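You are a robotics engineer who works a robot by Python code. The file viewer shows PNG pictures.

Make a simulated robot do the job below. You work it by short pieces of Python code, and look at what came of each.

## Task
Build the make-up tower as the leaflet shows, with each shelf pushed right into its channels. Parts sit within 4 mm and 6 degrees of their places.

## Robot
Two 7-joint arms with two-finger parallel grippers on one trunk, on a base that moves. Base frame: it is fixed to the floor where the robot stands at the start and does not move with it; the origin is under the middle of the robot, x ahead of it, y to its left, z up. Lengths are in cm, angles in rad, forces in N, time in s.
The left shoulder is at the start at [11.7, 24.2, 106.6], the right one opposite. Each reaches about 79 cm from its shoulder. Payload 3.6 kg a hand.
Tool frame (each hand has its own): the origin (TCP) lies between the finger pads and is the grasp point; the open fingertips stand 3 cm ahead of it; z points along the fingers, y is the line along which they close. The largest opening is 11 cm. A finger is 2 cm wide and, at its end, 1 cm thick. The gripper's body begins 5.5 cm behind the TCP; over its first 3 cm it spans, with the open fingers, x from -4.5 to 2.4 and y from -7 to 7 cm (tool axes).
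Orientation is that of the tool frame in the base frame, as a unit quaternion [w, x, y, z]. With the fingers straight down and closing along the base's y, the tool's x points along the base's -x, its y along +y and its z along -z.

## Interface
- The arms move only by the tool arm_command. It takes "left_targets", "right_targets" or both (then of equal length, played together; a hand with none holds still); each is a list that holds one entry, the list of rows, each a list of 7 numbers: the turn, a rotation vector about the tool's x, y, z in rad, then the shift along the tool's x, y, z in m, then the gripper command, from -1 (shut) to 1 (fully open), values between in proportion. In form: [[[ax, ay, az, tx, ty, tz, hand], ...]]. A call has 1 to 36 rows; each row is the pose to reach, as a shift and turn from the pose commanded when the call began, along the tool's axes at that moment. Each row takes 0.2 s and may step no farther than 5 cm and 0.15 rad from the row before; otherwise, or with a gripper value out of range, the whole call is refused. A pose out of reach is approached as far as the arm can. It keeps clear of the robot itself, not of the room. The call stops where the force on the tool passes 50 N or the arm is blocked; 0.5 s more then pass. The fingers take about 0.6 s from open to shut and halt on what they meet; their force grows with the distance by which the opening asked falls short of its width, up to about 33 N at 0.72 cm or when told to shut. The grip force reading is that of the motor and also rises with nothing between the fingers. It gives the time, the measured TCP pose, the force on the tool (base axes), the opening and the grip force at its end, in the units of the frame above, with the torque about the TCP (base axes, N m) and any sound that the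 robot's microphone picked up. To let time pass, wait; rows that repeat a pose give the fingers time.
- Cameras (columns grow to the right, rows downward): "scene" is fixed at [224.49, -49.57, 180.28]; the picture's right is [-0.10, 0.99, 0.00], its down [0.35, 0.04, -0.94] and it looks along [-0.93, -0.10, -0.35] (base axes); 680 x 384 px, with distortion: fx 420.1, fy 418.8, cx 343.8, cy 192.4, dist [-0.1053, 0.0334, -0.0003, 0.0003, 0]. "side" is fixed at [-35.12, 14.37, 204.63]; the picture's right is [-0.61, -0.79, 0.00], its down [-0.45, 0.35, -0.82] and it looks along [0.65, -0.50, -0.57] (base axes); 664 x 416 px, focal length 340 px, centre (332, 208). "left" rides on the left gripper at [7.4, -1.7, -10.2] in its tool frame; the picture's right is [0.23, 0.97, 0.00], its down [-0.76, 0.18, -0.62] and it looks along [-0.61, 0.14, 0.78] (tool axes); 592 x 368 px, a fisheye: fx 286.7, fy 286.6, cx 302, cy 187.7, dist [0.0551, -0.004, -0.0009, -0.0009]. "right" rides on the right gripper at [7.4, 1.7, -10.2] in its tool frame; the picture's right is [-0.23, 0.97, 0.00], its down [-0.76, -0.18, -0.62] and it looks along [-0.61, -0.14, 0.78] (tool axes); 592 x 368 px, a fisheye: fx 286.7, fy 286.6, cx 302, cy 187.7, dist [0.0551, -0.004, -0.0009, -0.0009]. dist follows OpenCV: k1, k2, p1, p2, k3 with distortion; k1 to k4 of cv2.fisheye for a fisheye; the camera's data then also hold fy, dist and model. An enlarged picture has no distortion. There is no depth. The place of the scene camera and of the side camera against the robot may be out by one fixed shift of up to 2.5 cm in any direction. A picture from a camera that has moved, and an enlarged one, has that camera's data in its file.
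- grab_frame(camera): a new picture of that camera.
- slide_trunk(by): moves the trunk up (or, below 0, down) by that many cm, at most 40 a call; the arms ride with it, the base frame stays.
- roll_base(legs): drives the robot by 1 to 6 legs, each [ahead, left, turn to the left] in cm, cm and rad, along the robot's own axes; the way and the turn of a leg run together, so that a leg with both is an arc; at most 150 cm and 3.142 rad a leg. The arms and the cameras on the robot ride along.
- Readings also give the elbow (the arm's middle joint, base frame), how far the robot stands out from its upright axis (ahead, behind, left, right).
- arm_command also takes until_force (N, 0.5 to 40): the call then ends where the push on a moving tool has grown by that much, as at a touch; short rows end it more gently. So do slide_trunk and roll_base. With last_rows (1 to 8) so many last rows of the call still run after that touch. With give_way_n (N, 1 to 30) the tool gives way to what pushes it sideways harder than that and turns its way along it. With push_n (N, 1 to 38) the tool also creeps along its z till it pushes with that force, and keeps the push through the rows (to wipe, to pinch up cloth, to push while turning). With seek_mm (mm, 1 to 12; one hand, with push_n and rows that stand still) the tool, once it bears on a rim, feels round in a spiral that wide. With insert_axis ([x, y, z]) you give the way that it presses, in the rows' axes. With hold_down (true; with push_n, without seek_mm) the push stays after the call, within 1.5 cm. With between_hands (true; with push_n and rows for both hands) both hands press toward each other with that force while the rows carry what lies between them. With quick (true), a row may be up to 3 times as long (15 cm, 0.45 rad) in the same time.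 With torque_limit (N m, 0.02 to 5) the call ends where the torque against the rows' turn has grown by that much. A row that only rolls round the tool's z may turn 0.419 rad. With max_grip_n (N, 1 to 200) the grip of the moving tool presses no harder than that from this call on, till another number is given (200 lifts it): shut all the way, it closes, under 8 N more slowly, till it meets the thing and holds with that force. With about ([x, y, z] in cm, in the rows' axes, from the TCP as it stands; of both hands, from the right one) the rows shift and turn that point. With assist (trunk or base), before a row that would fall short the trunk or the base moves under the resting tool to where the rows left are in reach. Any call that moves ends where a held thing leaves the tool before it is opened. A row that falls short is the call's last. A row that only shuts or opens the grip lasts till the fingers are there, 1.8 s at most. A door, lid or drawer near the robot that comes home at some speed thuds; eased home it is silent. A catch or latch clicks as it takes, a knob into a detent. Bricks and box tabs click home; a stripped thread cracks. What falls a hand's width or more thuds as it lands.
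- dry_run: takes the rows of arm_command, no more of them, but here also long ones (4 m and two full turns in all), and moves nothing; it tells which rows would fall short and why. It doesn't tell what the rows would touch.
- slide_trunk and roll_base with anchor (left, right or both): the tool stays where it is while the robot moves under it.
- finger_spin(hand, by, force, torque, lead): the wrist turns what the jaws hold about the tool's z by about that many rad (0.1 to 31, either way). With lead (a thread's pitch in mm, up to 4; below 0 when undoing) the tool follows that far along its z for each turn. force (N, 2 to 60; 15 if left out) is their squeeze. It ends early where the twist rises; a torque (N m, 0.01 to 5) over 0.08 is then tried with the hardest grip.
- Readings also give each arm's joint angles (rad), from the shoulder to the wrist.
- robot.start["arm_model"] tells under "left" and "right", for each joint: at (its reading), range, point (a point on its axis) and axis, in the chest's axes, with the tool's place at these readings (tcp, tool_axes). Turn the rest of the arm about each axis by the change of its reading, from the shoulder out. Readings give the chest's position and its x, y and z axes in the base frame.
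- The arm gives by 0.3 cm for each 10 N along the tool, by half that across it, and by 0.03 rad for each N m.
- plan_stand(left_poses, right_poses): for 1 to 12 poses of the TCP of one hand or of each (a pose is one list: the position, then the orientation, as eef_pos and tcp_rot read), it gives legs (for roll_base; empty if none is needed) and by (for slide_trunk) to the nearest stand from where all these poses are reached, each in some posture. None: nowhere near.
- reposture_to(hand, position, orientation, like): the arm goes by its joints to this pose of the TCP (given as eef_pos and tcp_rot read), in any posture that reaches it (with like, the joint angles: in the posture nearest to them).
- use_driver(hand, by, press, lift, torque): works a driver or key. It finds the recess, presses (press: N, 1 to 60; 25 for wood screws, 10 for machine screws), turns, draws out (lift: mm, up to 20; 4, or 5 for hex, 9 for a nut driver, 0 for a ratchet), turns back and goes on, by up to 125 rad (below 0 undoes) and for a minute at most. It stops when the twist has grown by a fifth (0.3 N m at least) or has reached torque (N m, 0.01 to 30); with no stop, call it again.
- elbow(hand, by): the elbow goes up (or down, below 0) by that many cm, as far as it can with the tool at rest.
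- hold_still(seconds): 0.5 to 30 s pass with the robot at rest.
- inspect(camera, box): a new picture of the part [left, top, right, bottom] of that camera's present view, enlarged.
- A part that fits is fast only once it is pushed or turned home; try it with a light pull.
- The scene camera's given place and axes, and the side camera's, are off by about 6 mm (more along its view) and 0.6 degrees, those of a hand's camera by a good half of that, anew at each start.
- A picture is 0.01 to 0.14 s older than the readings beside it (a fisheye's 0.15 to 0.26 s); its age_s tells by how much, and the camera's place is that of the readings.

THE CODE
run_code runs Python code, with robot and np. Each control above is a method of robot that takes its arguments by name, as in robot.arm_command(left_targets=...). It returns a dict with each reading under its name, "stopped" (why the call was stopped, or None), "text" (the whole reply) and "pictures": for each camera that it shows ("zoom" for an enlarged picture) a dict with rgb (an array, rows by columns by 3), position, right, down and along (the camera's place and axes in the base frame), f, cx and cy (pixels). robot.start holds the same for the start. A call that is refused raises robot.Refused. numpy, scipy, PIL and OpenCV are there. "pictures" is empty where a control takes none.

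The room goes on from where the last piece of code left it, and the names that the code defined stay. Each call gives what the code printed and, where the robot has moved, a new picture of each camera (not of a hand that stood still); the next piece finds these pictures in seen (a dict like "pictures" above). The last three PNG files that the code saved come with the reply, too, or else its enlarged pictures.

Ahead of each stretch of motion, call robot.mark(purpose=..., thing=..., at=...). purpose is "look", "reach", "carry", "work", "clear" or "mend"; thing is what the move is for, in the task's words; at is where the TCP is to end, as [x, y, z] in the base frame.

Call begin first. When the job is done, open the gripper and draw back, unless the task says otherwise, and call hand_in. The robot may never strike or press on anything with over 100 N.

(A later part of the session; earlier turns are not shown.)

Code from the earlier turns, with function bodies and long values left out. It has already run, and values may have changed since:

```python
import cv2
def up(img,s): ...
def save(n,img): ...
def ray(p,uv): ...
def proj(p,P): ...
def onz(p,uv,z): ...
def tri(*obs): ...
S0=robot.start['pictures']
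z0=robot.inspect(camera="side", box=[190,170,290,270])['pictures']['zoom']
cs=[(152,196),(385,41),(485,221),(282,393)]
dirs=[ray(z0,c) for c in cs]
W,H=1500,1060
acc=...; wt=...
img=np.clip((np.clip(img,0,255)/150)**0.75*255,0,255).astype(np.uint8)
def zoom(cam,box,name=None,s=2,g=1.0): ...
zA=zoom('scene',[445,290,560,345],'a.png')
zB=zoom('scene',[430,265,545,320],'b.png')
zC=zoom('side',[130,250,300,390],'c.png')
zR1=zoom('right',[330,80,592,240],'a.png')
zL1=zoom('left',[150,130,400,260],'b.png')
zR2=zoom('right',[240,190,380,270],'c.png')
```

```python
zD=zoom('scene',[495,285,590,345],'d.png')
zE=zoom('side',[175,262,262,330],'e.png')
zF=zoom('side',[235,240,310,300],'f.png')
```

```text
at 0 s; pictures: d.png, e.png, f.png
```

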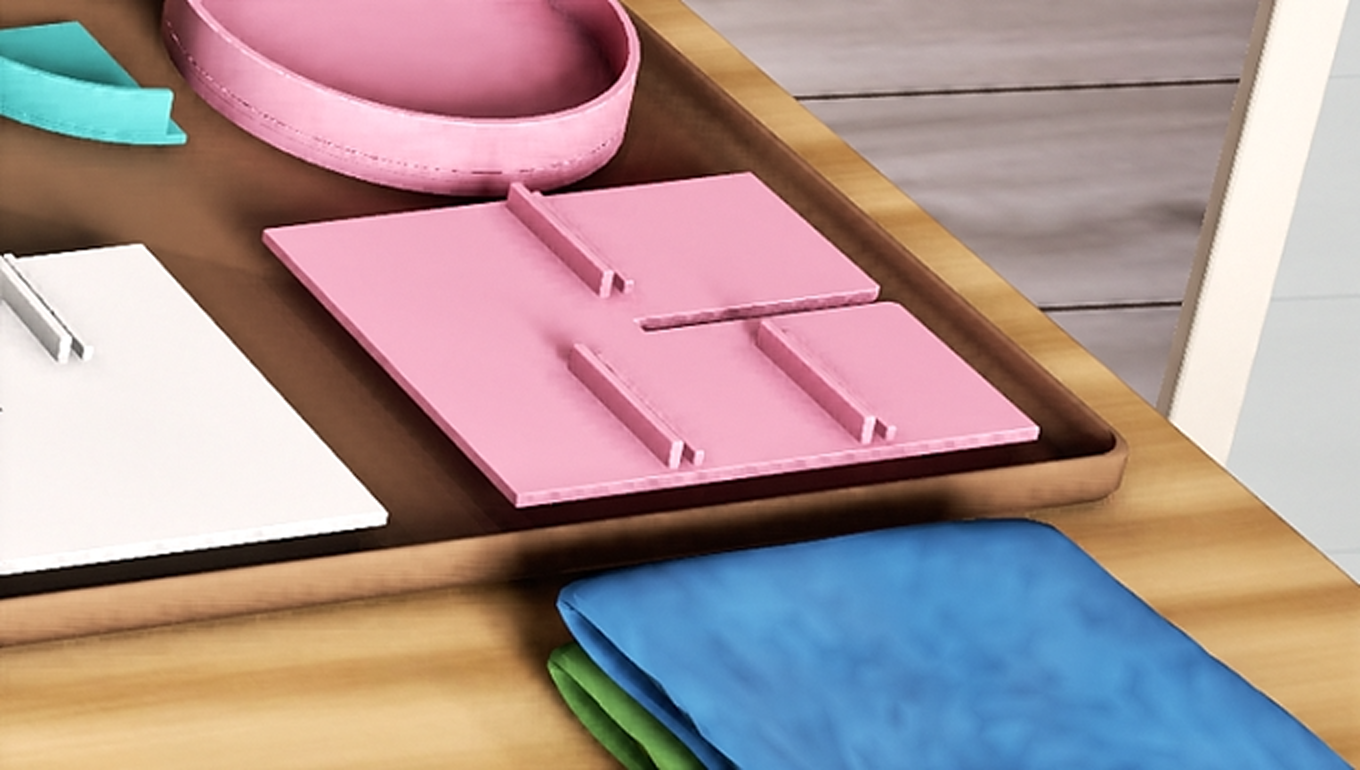

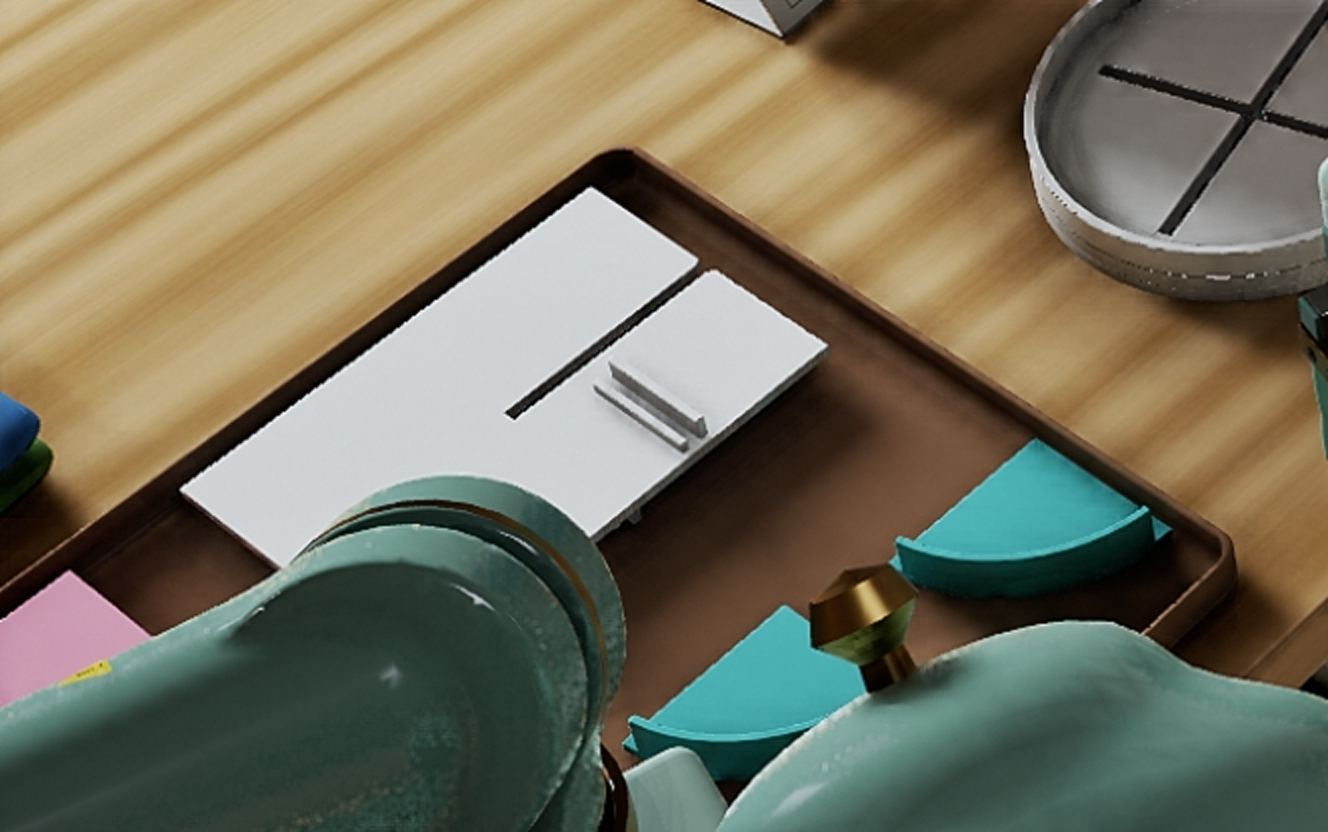

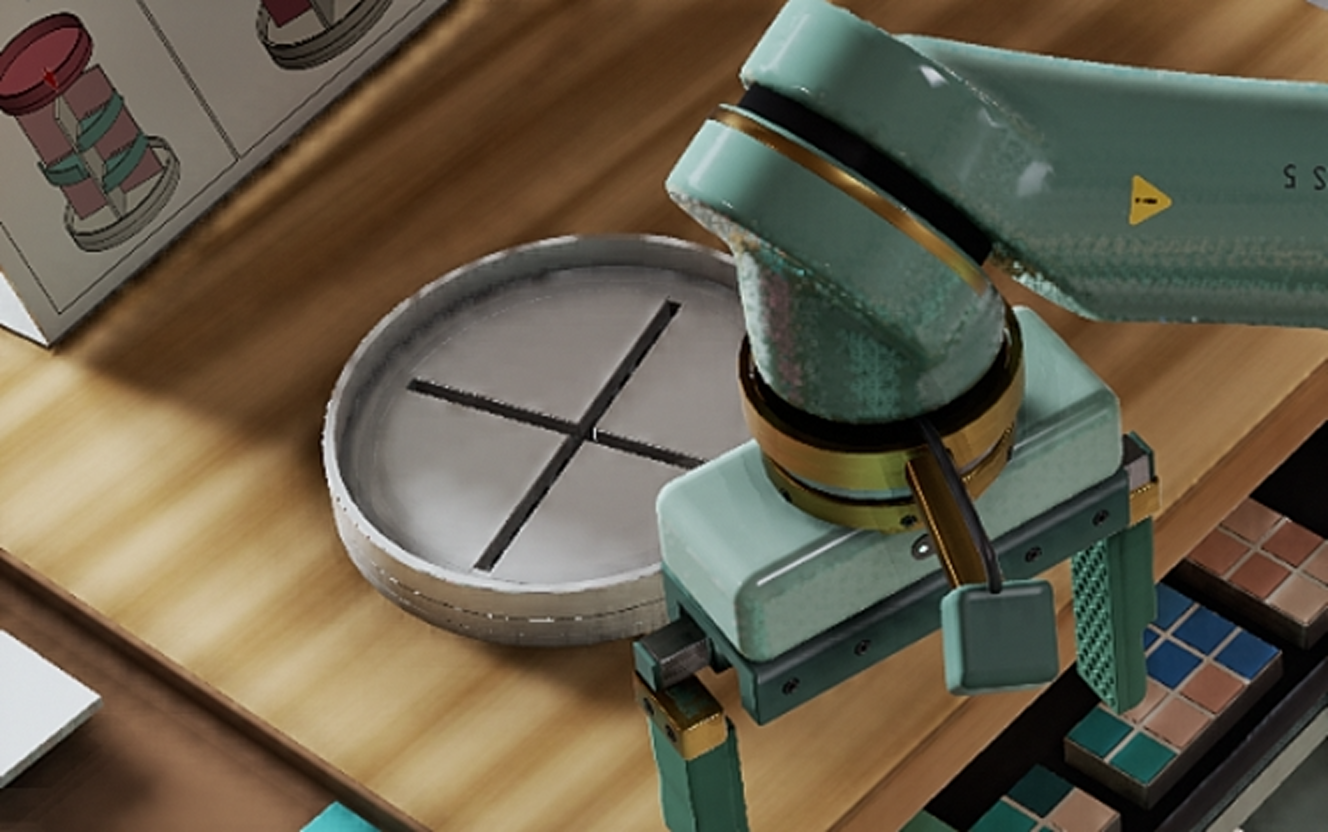

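```python
zG=zoom('scene',[370,275,450,335],'g.png')
h=lambda u,v:(u/2,v/2)
OBS={
'W1':[(zA,h(347,553)),(zE,h(591,187))],
'W2':[(zA,h(872,486)),(zE,h(180,490))],
'W3':[(zA,h(153,290)),(zE,h(829,346))],
'Wslot':[(zA,h(507,390)),(zE,h(505,413))],
'S1a':[(zE,h(1037,438)),(zR2,h(1034,438))],
'S2a':[(zB,h(456,468)),(zE,h(786,605)),(zR1,h(265,748))],
'S3a':[(zB,h(760,314)),(zR1,h(529,547)),(zL1,h(526,566))],
'P2':[(zD,h(751,172)),(zR1,h(896,628))],
'P3':[(zD,h(1038,428)),(zR1,h(862,789))],
'P4':[(zD,h(517,495)),(zE,h(72,571))],
'T':[(zB,h(1197,171)),(zR1,h(1148,122)),(zL1,h(1146,353))],
'Bc':[(zF,h(585,432)),(zG,(333,237))],
}
for k,o in OBS.items(): print(k,tri(*o))
print(tri(*OBS['S3a'][1:]),tri(*OBS['T'][1:]),tri(*OBS['S2a'][:2]))
print({k:v for k,v in zR1.items() if k!='rgb'})
print(robot.start['arm_model'])
```

```text
W1 (array([ 96.18, -13.14,  78.36]), [1.09, 1.09])
W2 (array([90.64,  5.12, 78.25]), [1.2, 1.2])
W3 (array([ 82.48, -17.27,  78.18]), [1.04, 1.04])
Wslot (array([86.85, -5.96, 78.24]), [1.12, 1.12])
S1a (array([ 72.28, -20.24,  79.12]), [0.29, 0.29])
S2a (array([ 72.52, -10.33,  77.06]), [1.81, 0.56, 1.35])
S3a (array([60.31,  3.64, 76.86]), [2.05, 1.17, 1.01])
P2 (array([69.41, 23.35, 78.55]), [1.38, 1.38])
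P3 (array([83.11, 27.44, 78.51]), [1.33, 1.33])
P4 (array([89.3 ,  9.51, 78.19]), [1.22, 1.22])
T (array([45.71, 24.48, 76.29]), [2.03, 1.16, 1.08])
Bc (array([ 84.31, -36.98,  77.42]), [0.88, 0.88])
(array([60.45,  4.7 , 77.1 ]), [0.29, 0.29]) (array([45.84, 25.68, 76.47]), [0.41, 0.41]) (array([ 72.92, -11.06,  76.8 ]), [1.12, 1.12])
{'position': array([ 32.9 , -23.25, 118.33]), 'right': array([0.23, 0.97, 0.  ]), 'down': array([ 0.76, -0.18,  0.62]), 'along': array([ 0.61, -0.14, -0.78]), 'f': 408.5, 'cx': -40.3, 'cy': 359.0, 'age_s': 0.19}
{'left': {'at': [2.5981, 0.48695, -1.61583, 2.1389, 2.8599, -1.79507, 2.16508], 'range': [[-1.15192, 2.96706], [-0.40143, 2.56563], [-2.56563, 2.56563], [0.03491, 2.51327], [-2.86234, 2.86234], [-2.86234, 2.86234], [-3.00197, 3.00197]], 'point': [[1.93, 17.38, 0.01], [1.93, 24.18, 0.01], [6.2, 28.56, 7.09], [16.99, 36.21, 24.72], [18.47, 26.79, 26.35], [18.28, 7.29, 24.6], [19.77, 7.29, 19.31]], 'axis': [[0.0, -1.0, 0.0001], [-0.8562, 0.0001, 0.5166], [-0.4565, -0.468, -0.7567], [0.8445, 0.0398, -0.5341], [0.0095, 0.996, 0.0892], [-0.8266, 0.4844, 0.2866], [-0.2714, 0.0001, 0.9625]], 'slides': [False, False, False, False, False, False, False], 'tcp': [23.44, 7.29, 6.31], 'tool_axes': [[-0.9625, -0.0007, -0.2714], [-0.0006, 1.0, -0.0003], [0.2714, -0.0001, -0.9625]]}, 'right': {'at': [2.39599, 1.00705, -1.4865, 2.08724, -1.93871, 2.40978, -2.87683], 'range': [[-1.15192, 2.96706], [-0.40143, 2.56563], [-2.56563, 2.56563], [0.03491, 2.51327], [-2.86234, 2.86234], [-2.86234, 2.86234], [-3.00197, 3.00197]], 'point': [[1.93, -17.36, 0.02], [1.93, -24.16, 0.02], [5.32, -32.07, 3.69], [14.72, -48.98, 14.24], [18.8, -42.24, 19.84], [23.97, -25.0, 27.56], [25.46, -25.0, 22.26]], 'axis': [[0.0, -1.0, 0.0001], [0.735, -0.0001, -0.678], [0.3622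, -0.8453, 0.3928], [-0.7807, -0.0449, 0.6233], [0.2639, 0.8804, 0.394], [-0.0826, 0.8358, -0.5428], [0.271, 0.0, -0.9626]], 'slides': [False, False, False, False, False, False, False], 'tcp': [29.12, -25.0, 9.27], 'tool_axes': [[-0.9626, 0.0001, -0.271], [0.0001, 1.0, 0.0], [0.271, 0.0, -0.9626]]}}
at 0 s; pictures: g.png
```

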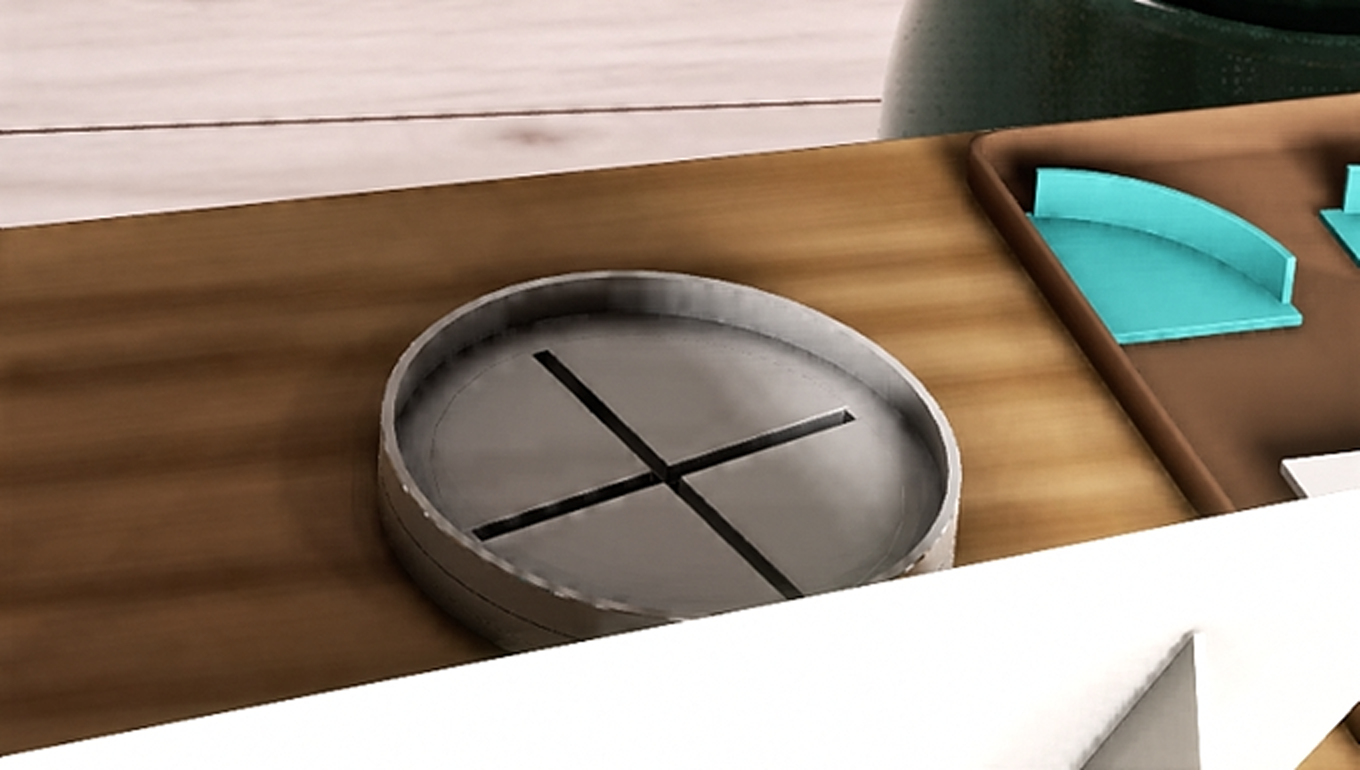

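```python
from scipy.spatial.transform import Rotation as Rot
def q2R(q): return Rot.from_quat([q[1],q[2],q[3],q[0]]).as_matrix()
def R2q(R):
    q=Rot.from_matrix(R).as_quat(); return [float(q[3]),float(q[0]),float(q[1]),float(q[2])]
def pose(r,hand): return np.array(r[hand+'_eef_pos'],float), q2R(r[hand+'_tcp_rot'])
def draw(p,pts,s=2,col=(255,0,0),img=None,lines=None,rad=3):
    im=up(p['rgb'],s) if img is None else img
    im=np.ascontiguousarray(im)
    if pts is not None and len(pts):
        for u,v in proj(p,pts)*s: cv2.circle(im,(int(round(u-.5)),int(round(v-.5))),rad,col,1,cv2.LINE_AA)
    for L in (lines or []):
        q=(proj(p,L)*s-.5)*16
        cv2.polylines(im,[q.astype(np.int32).reshape(-1,1,2)],False,col,1,cv2.LINE_AA,4)
    return im
def tips(r,hand):
    p,R=pose(r,hand); w=r[hand+'_gripper_width']/2
    return [p+R@np.array([x,sy*(w+t),3]) for sy in(-1,1) for x in(-1,1) for t in (0,1)]
st=robot.start
T=tips(st,'left')+tips(st,'right')
zH=zoom('scene',[410,165,525,225]); save('a.png',draw(zH,T))
zI=zoom('side',[235,265,310,320]); save('b.png',draw(zI,T))
zJ=zoom('side',[165,325,240,385]); save('c.png',draw(zJ,T))
```

```text
at 0 s; pictures: a.png, b.png, c.png
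```

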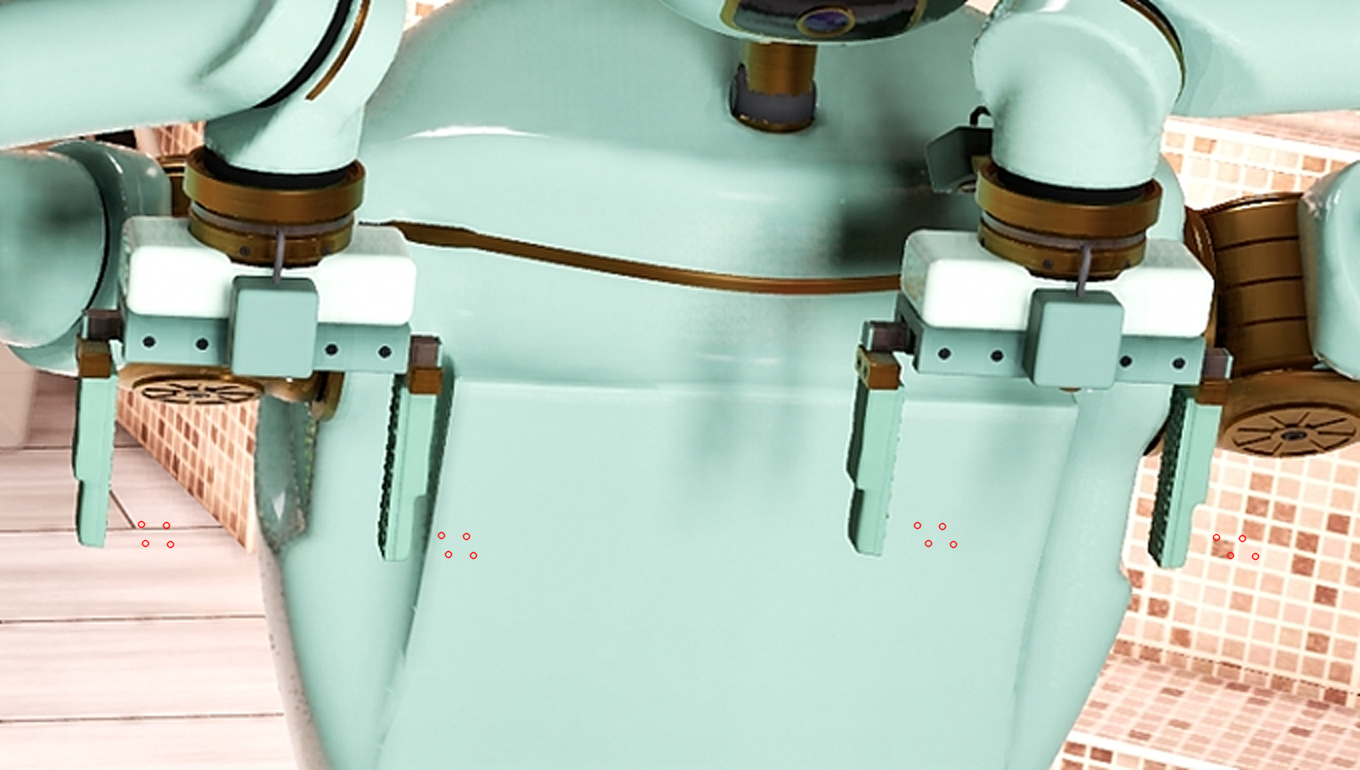

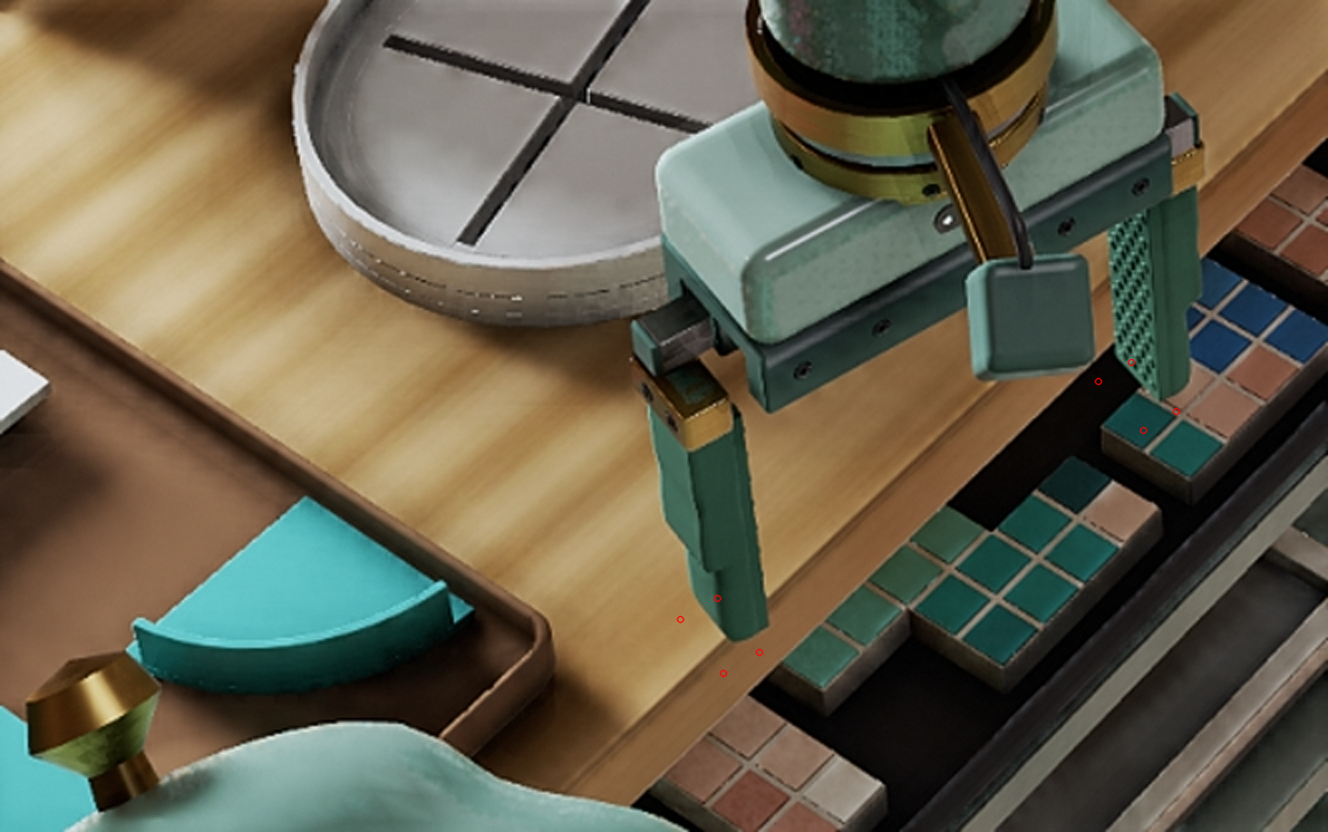

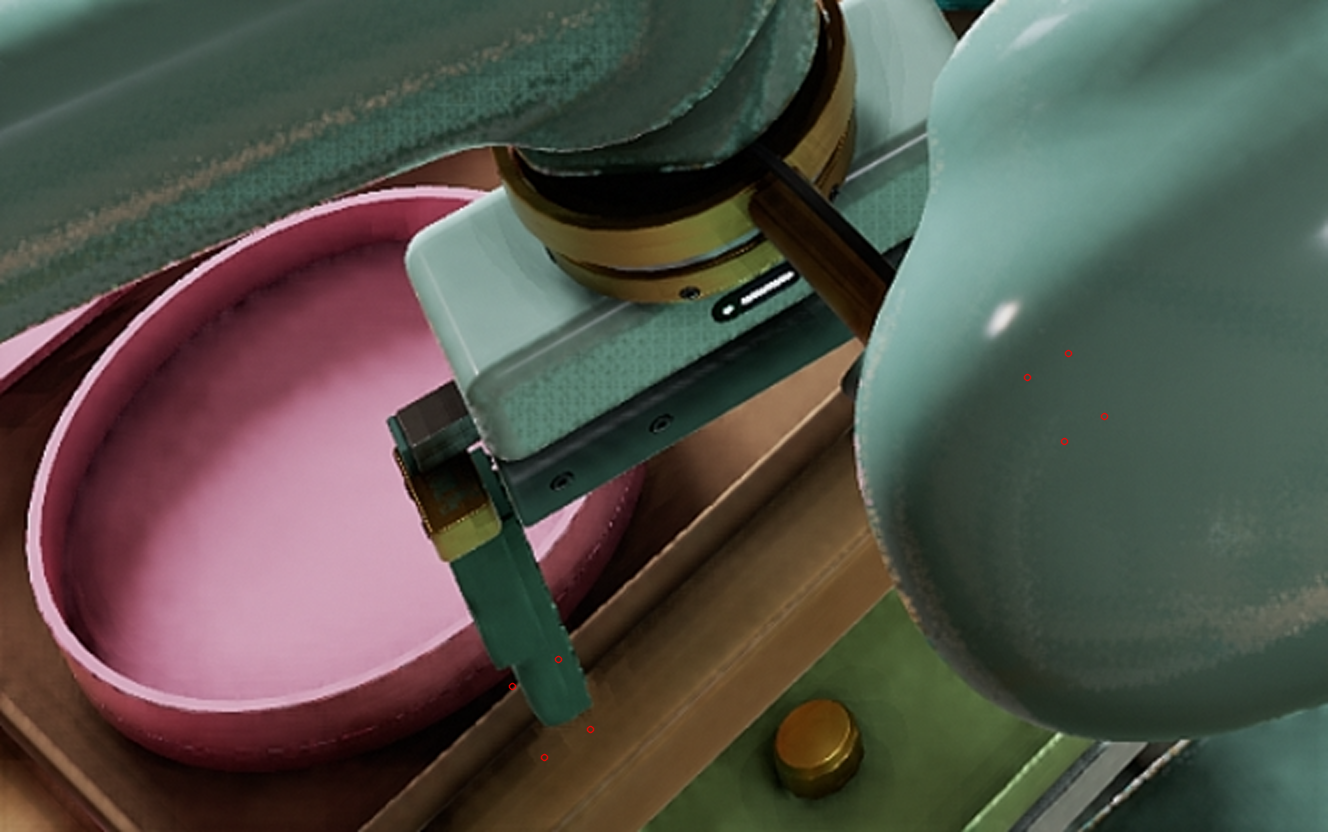

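```python
gR=robot.grab_frame(camera='right')['pictures']['right']; gL=robot.grab_frame(camera='left')['pictures']['left']
save('a.png',up(gR['rgb'],2.5)); save('b.png',up(gL['rgb'],2.5))
zK=zoom('side',[245,235,345,310],'c.png')
```

```text
at 0 s; pictures: a.png, b.png, c.png
```

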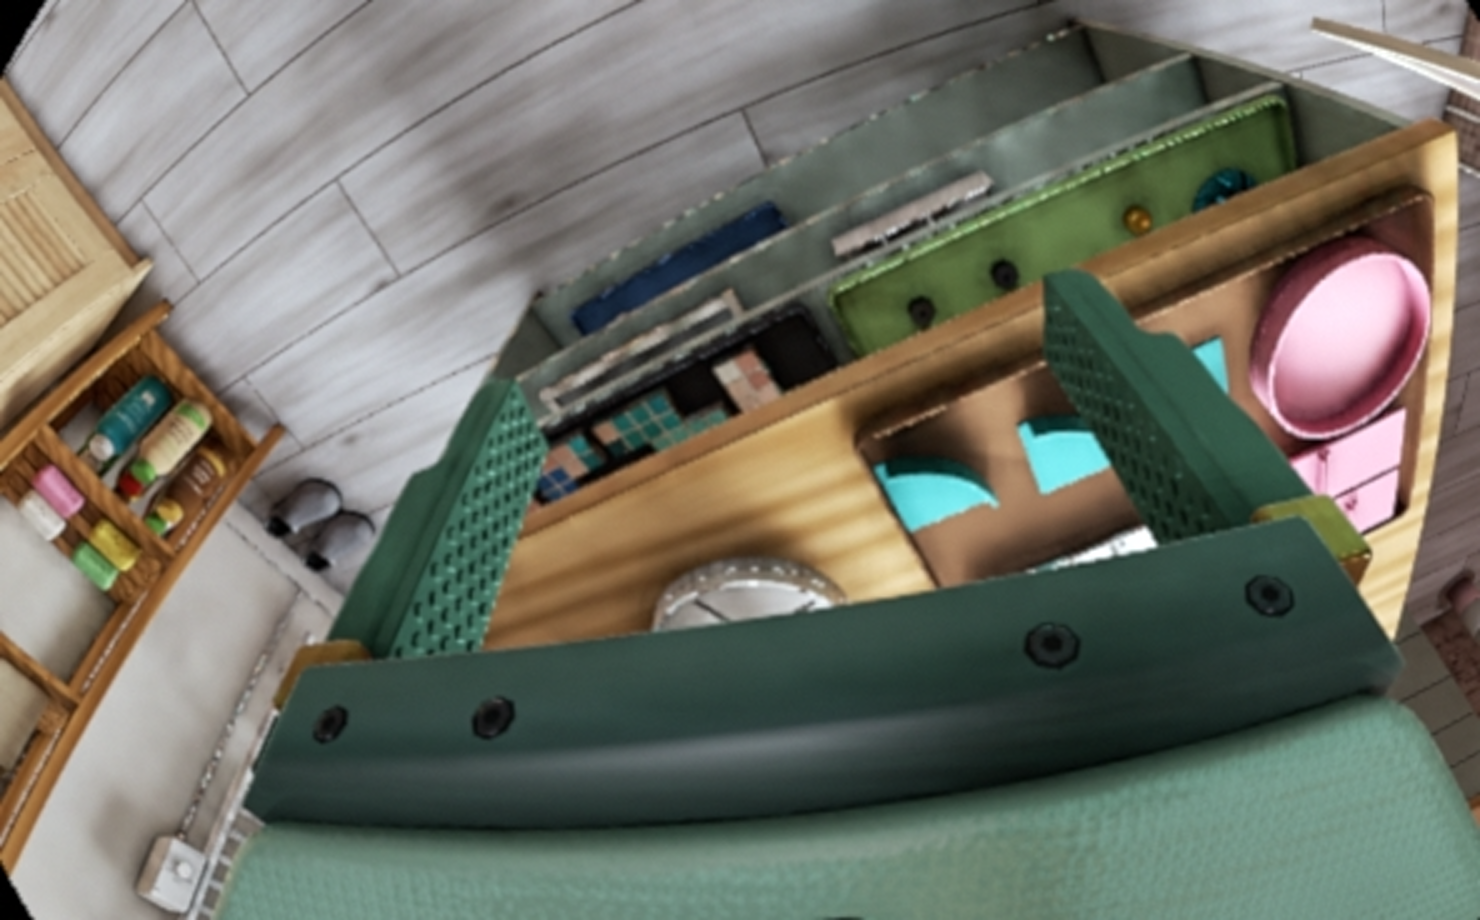

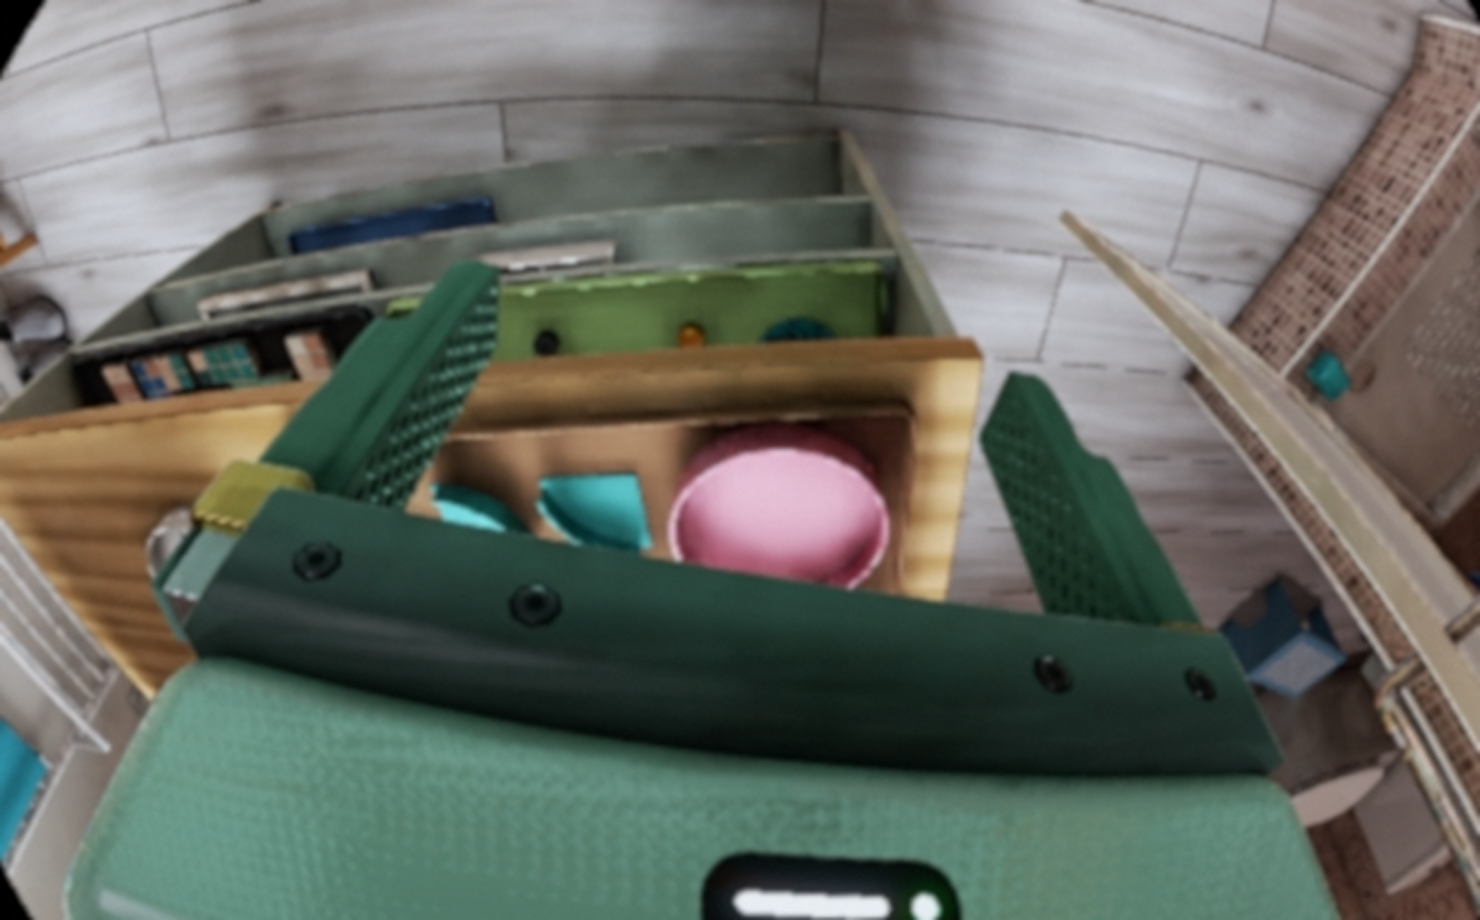

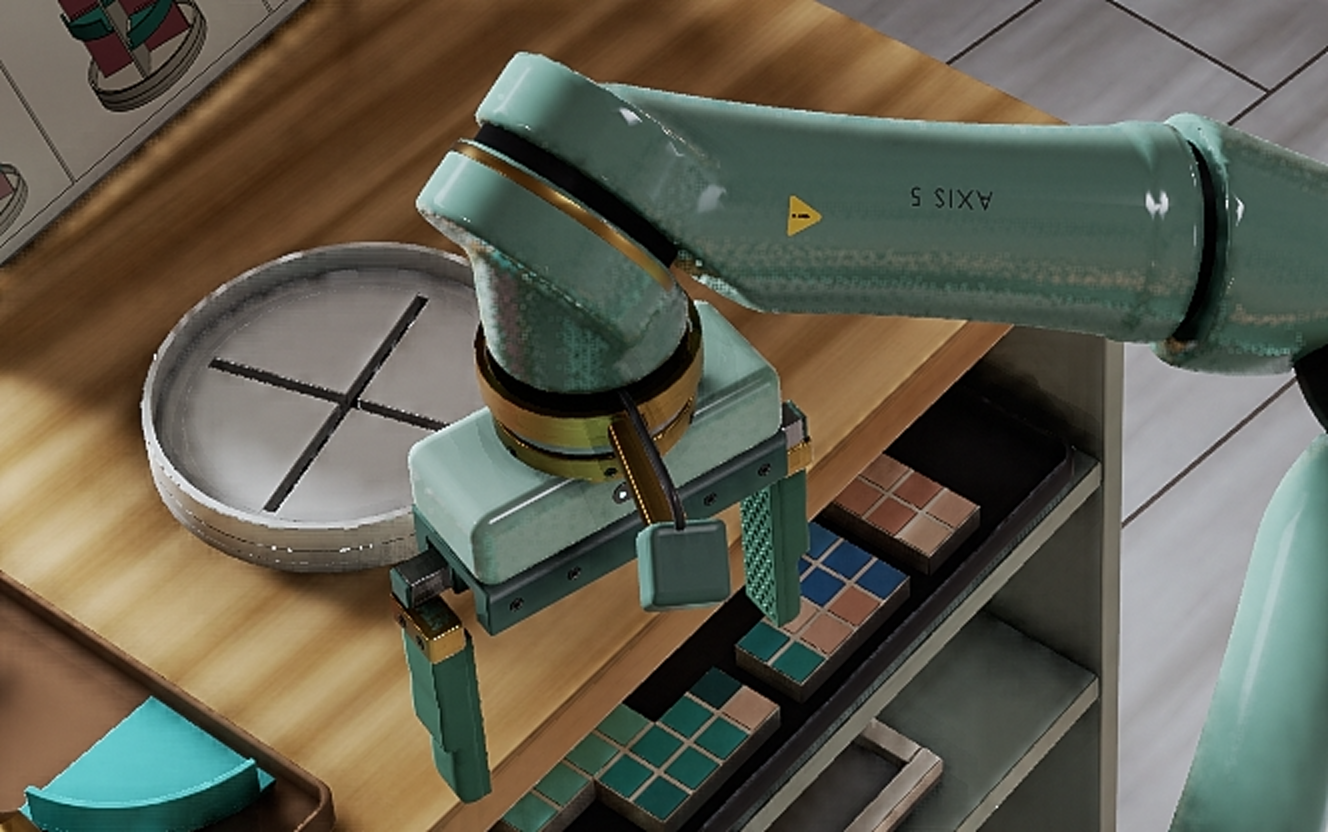

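```python
from scipy.optimize import least_squares
for z,c in [(zA,'scene'),(zB,'scene'),(zD,'scene'),(zG,'scene'),(zH,'scene'),(zC,'side'),(zE,'side'),(zF,'side'),(zI,'side'),(zJ,'side'),(zK,'side'),(zR1,'right'),(zR2,'right'),(zL1,'left'),(gR,'right'),(gL,'left')]: z['cam']=c
def zoom(cam,box,name=None,s=2,g=1.0):
    z=robot.inspect(camera=cam, box=[float(b) for b in box])['pictures']['zoom']; z['cam']=cam
    if name:
        im=z['rgb']
        if g!=1: im=(255*(im/255.)**g).astype(np.uint8)
        save(name,up(im,s))
    return z
# consistency of conventions
o,d=ray(zR1,h(282,933)); print(proj(gR,o+d*10)*2.5,'seen 1052,645')
o,d=ray(zR1,h(615,890)); print(proj(gR,o+d*10)*2.5,'seen 1270,595')
o,d=ray(zL1,h(337,802)); print(proj(gL,o+d*10)*2.5,'seen 535,604')
CAMS=['scene','side','left','right']
CAL={c:np.zeros(6) for c in CAMS}
def cor(p,cal=None):
    cal=cal or CAL
    x=cal[p['cam']]
    A=np.array([p['right'],p['down'],p['along']],float).T
    U,_,Vt=np.linalg.svd(A); A=U@Vt
    q=dict(p); q['position']=np.array(p['position'],float)+A@x[:3]
    A=A@Rot.from_rotvec(x[3:]).as_matrix()
    q['right'],q['down'],q['along']=A.T
    return q
g=lambda u,v:(u/2.5,v/2.5)
pL,RL=pose(st,'left'); pR,RR=pose(st,'right')
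# tool-fixed features: function of shape params sp=(sx,sy1,sy2,sz)
def scr(sxs,k):
    return lambda sp: np.array([sxs*sp[0],[-sp[2],-sp[1],sp[1],sp[2]][k],sp[3]])
fix=lambda *v:(lambda sp:np.array(v,float))
TOOL=[]
for k,uv in enumerate([(149,342),(202,344),(331,349),(384,352)]): TOOL.append((zH,h(*uv),(pR,RR),scr(-1,k),1.0))
for k,uv in enumerate([(944,354),(997,356),(1126,361),(1179,363)]): TOOL.append((zH,h(*uv),(pL,RL),scr(-1,k),1.0))
for k,uv in enumerate([(1141,186),(1066,226),(881,327),(802,370)]): TOOL.append((zI,h(*uv),(pR,RR),scr(1,k),1.0))
for k,uv in [(3,(561,482)),(2,(660,423))]: TOOL.append((zJ,h(*uv),(pL,RL),scr(1,k),1.0))
for k,uv in enumerate([(330,723),(493,718),(1052,645),(1270,595)]): TOOL.append((gR,g(*uv),(pR,RR),scr(1,k),1.0))
for k,uv in enumerate([(316,560),(535,604),(1053,674),(1200,684)]): TOOL.append((gL,g(*uv),(pL,RL),scr(1,k),1.0))
TOOL+=[(zH,h(92,546),(pR,RR),fix(-.9,-6,3),2),(zH,h(395,559),(pR,RR),fix(-.9,6,3),2),(zH,h(869,555),(pL,RL),fix(-.9,-6,3),2),(zH,h(1170,567),(pL,RL),fix(-.9,6,3),2),
 (zI,h(750,636),(pR,RR),fix(.9,6,3),3),(zI,h(1174,393),(pR,RR),fix(.9,-6,3),3),(zJ,h(570,719),(pL,RL),fix(.9,6,3),3)]
OBS['Bc']=[(zF,h(585,432)),(zG,h(668,475))]
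OBS['B1']=[(zF,h(412,385)),(zG,h(800,610))][:1]; del OBS['B1']
OBS['Bn']=[(zG,h(541,353)),(zR2,h(716,668))]   # near end of groove
OBS['Bl']=[(zG,h(851,414)),(zF,h(412,385))]; del OBS['Bl']
print(onz(zG,h(541,353),77.4),onz(zG,h(851,414),77.4),onz(zG,h(477,536),77.4))
print(onz(zF,h(412,385),77.4),onz(zF,h(676,301),77.4),onz(zF,h(482,569),77.4))
print(onz(zR2,h(716,668),78.4),onz(zR2,h(327,667),78.4))
```

```text
[[1052.29  645.42]] seen 1052,645
[[1269.63  596.44]] seen 1270,595
[[535.7  605.57]] seen 535,604
[ 77.76 -41.66  77.4 ] [ 80.07 -31.66  77.4 ] [ 87.67 -43.87  77.4 ]
[ 90.54 -32.14  77.4 ] [ 88.37 -42.26  77.4 ] [ 80.61 -29.8   77.4 ]
[ 78.91 -28.87  78.4 ] [ 76.57 -38.61  78.4 ]
at 0 s; pictures: none, as the robot has not moved
```

```python
OBS['Bn']=[(zG,h(541,353)),(zR2,h(327,667))]
OBS['Bl']=[(zG,h(851,414)),(zF,h(482,569)),(zR2,h(718,667))]
OBS['Br']=[(zG,h(477,535)),(zF,h(676,301))]
OBS['S1l']=[(zG,h(1303,316)),(zR1,h(207,764))][:1]; del OBS['S1l']
OBS['S2n']=[(zB,h(366,357)),(zR1,h(231,667)),(zL1,h(134,589))]
OBS['S1n']=[(zI,h(474,609)),(zR2,h(914,229))]
OBS['S1rn']=[(zG,h(1037,170)),(zI,h(441,582)),(zR2,h(958,271))]
OBS['S1rl']=[(zG,h(1293,260)),(zI,h(137,622))]
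OBS['S3l']=[(zB,h(865,422)),(zL1,h(553,694))]
OBS['Pslot2']=[(zD,h(879,286)),(zR1,h(879,712))]
def BA(OBS,TOOL,extra=None,verbose=True,sig=0.6):
    global CAL,SP
    names=list(OBS)
    X0=[tri(*[(cor(p),uv) for p,uv in OBS[n]])[0] for n in names]
    x0=np.r_[np.concatenate([CAL[c] for c in CAMS]),np.zeros(3),[1.6,2.6,4.7,-6.7],np.ravel(X0)]
    Aw={c:np.array([S0[c]['right'],S0[c]['down'],S0[c]['along']]).T for c in('scene','side')}
    def f(x,det=False):
        cal={c:x[6*i:6*i+6] for i,c in enumerate(CAMS)}; sh=x[24:27]; sp=x[27:31]; X=x[31:].reshape(-1,3)
        r=[];D={};cache={}
        def C(p):
            if id(p) not in cache: cache[id(p)]=cor(p,cal)
            return cache[id(p)]
        for n,P in zip(names,X):
            D[n]=[]
            for p,uv in OBS[n]:
                e=proj(C(p),P)[0]-uv
                dist=np.linalg.norm(P-p['position'])
                s=np.hypot(sig,p['f']*(0.03/dist+ (0.001 if p['cam'] in('left','right') else 0)))
                r+=list(e/s); D[n].append(np.round(e*dist/p['f'],2))
        for i,(p,uv,(t,R),fn,s) in enumerate(TOOL):
            P=t+R@fn(sp); e=proj(C(p),P)[0]-uv; r+=list(e/(s*0.7)); D['tool%d'%i]=[np.round(e,1)]
        for c in('scene','side'):
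            r+=list((cal[c][:3]-Aw[c].T@sh)/np.array([.4,.4,.7])); r+=list(cal[c][3:]/0.007)
        for c in('left','right'):
            r+=list(cal[c][:3]/np.array([.2,.2,.35])); r+=list(cal[c][3:]/0.004)
        r+=list(sh/1.3)
        if extra: r+=list(extra(dict(zip(names,X))))
        return (np.array(r),D) if det else np.array(r)
    s=least_squares(f,x0,loss='soft_l1',x_scale='jac')
    CAL={c:s.x[6*i:6*i+6].copy() for i,c in enumerate(CAMS)}; SP=s.x[27:31]
    X=dict(zip(names,s.x[31:].reshape(-1,3))); r,D=f(s.x,True)
    if verbose:
        for c in CAMS: print(c,CAL[c][:3],np.degrees(CAL[c][3:]))
        print('shift',s.x[24:27],'sp',SP,'cost',s.cost)
        for n in names: print(n,X[n],*D[n])
        print([D[k][0].tolist() for k in D if k.startswith('tool')])
    return X
X=BA(OBS,TOOL)
```

```text
scene [ 0.46  0.3  -0.27] [ 0.05  0.58 -0.49]
side [-0.35  0.44  0.67] [-0.15 -0.06 -0.12]
left [ 0.04  0.33 -0.1 ] [ 0.08 -0.24  0.2 ]
right [-0.58  0.04  0.51] [ 0.05  0.4  -0.38]
shift [ 0.19  0.37 -0.36] sp [ 2.33  2.52  4.59 -6.44] cost 18.42753915148937
W1 [ 95.56 -11.46  78.26] [0.04 0.  ] [ 0.06 -0.01]
W2 [90.17  6.77 78.27] [ 0.01 -0.  ] [ 0.01 -0.  ]
W3 [ 81.85 -15.55  78.19] [-0. -0.] [-0.  0.]
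Wslot [86.3  -4.28 78.25] [-0. -0.] [-0.  0.]
S1a [ 73.72 -20.23  77.02] [-0.   -0.01] [ 0.   -0.02]
S2a [72.36 -9.32 76.93] [-0.   -0.01] [-0.02 -0.  ] [-0.12 -0.03]
S3a [60.59  4.47 76.91] [-0.    0.01] [ 0.03 -0.02] [-0.03  0.01]
P2 [69.81 25.24 78.28] [-0.01  0.01] [0.05 0.02]
P3 [83.6  29.28 78.33] [ 0.01 -0.01] [-0.06 -0.02]
P4 [88.87 11.15 78.23] [-0.02  0.  ] [-0.02  0.  ]
T [46.03 25.81 75.93] [-0.01  0.01] [ 0.02 -0.02] [-0.01  0.02]
Bc [ 83.63 -35.17  77.32] [-0.06  0.02] [-0.05 -0.01]
Bn [ 77.56 -39.01  77.38] [0. 0.] [-0.01  0.  ]
Bl [ 79.82 -29.    77.4 ] [-0.  0.] [ 0.01 -0.  ] [0.04 0.01]
Br [ 87.52 -41.3   77.4 ] [-0. -0.] [-0.01  0.  ]
S2n [ 65.37 -11.43  76.92] [-0.01  0.  ] [0.06 0.11] [-0.   -0.08]
S1n [ 66.8  -22.31  76.84] [-0. -0.] [-0.   -0.02]
S1rn [ 66.74 -21.54  78.71] [0.05 0.01] [ 0.12 -0.  ] [0.04 0.05]
S1rl [ 71.13 -13.54  78.63] [-0.02 -0.  ] [-0.01  0.  ]
S3l [67.68  6.6  76.96] [-0.  0.] [0.01 0.  ]
Pslot2 [76.35 27.07 78.41] [ 0.01 -0.01] [-0.06 -0.02]
[[-0.0, -0.1], [0.0, 0.1], [0.1, 0.4], [0.3, 0.1], [0.1, -0.5], [0.0, -0.4], [-0.2, -0.1], [-0.1, 0.1], [-0.3, -0.2], [0.2, 0.0], [-0.0, 0.2], [0.1, 0.2], [-0.2, -0.2], [0.1, 0.5], [-0.2, 0.6], [0.1, -0.2], [0.0, -0.1], [-0.2, -0.1], [-0.0, -0.1], [0.1, 0.2], [-0.0, -0.1], [0.0, 0.0], [0.5, 0.3], [-0.8, 0.9], [0.7, -0.6], [-0.2, 0.4], [1.5, -1.4], [-0.5, -0.2], [1.6, -2.2]]
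at 0 s; pictures: none, as the robot has not moved
```

```python
def Z(p,u,v,z): return onz(cor(p),(u/2,v/2),z)
def heightof(p,base_pt,u,v):
    o,d=ray(cor(p),(u/2,v/2))
    A=np.c_[d,-np.array([0,0,1.])]; s=np.linalg.lstsq(A,base_pt-o,rcond=None)[0]
    return s[1], np.linalg.norm(A@s-(base_pt-o))
zt=78.27
P1=Z(zD,263,230,zt);P2=Z(zD,751,172,zt);P3=Z(zD,1038,428,zt);P4=Z(zD,517,495,zt)
print(P1,P2,P3,P4,[np.linalg.norm(a-b) for a,b in((P1,P2),(P2,P3),(P3,P4),(P4,P1))])
eh=(P2-P1+P3-P4); eh/=np.linalg.norm(eh); ew=np.array([eh[1],-eh[0],0]); print('ang',np.degrees(np.arctan2(ew[1],ew[0])))
Pb=(P1+P4)/2
loc=lambda P:np.array([(P-Pb)@ew,(P-Pb)@eh])
print('thick',heightof(zD,P4,517,507),heightof(zD,P3,1038,440))
for n,uv in dict(slot_a=(634,319),slot_b=(648,332),mouth_a=(879,286),mouth_b=(898,302),r1_lo_a=(601,296),r1_lo_b=(611,295),r1_up_a=(623,294),r1_up_b=(632,293),r1_far=(507,204),
   r2_lo_a=(670,467),r2_lo_b=(680,466),r2_up_a=(693,465),r2_up_b=(702,464),r2_far=(569,367),r3_lo_a=(862,443),r3_lo_b=(872,442),r3_up_a=(885,440),r3_up_b=(894,439),r3_far=(755,342)).items(): print(n,loc(Z(zD,*uv,zt)))
print('rib h',heightof(zD,Z(zD,670,467,zt),673,443),heightof(zD,Z(zD,693,465,zt),695,451),heightof(zD,Z(zD,601,296,zt),604,272))
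zM=zoom('scene',[520,298,560,326],'a.png')
zN=zoom('scene',[465,300,505,328],'b.png')
zO=zoom('side',[195,285,235,315],'c.png',g=0.6)
```

```text
[75.25  7.02 78.27] [69.77 25.26 78.27] [83.53 29.32 78.27] [88.92 11.15 78.27] [np.float64(19.05006652882619), np.float64(14.34041508119872), np.float64(18.952041020700417), np.float64(14.276015651644009)]
ang 16.620246788216953
thick (np.float64(-0.4379912789316223), np.float64(0.06917183280182776)) (np.float64(-0.43694674921805393), np.float64(0.08083321357702997))
slot_a [-0.36  9.55]
slot_b [0.36 9.57]
mouth_a [-0.5  19.01]
mouth_b [ 0.4  19.04]
r1_lo_a [-1.7   9.24]
r1_lo_b [-1.69  9.62]
r1_up_a [-1.66 10.06]
r1_up_b [-1.66 10.4 ]
r1_far [-7.    9.29]
r2_lo_a [6.78 5.77]
r2_lo_b [6.79 6.12]
r2_up_a [6.82 6.57]
r2_up_b [6.83 6.89]
r2_far [1.57 5.76]
r3_lo_a [ 6.82 12.74]
r3_lo_b [ 6.83 13.1 ]
r3_up_a [ 6.82 13.59]
r3_up_b [ 6.82 13.92]
r3_far [ 1.48 12.78]
rib h (np.float64(0.9090187836887109), np.float64(0.06260860933738438)) (np.float64(0.5334142106060178), np.float64(0.03033809322990365)) (np.float64(0.9477585902950344), np.float64(0.060345279794231585))
at 0 s; pictures: a.png, b.png, c.png
```

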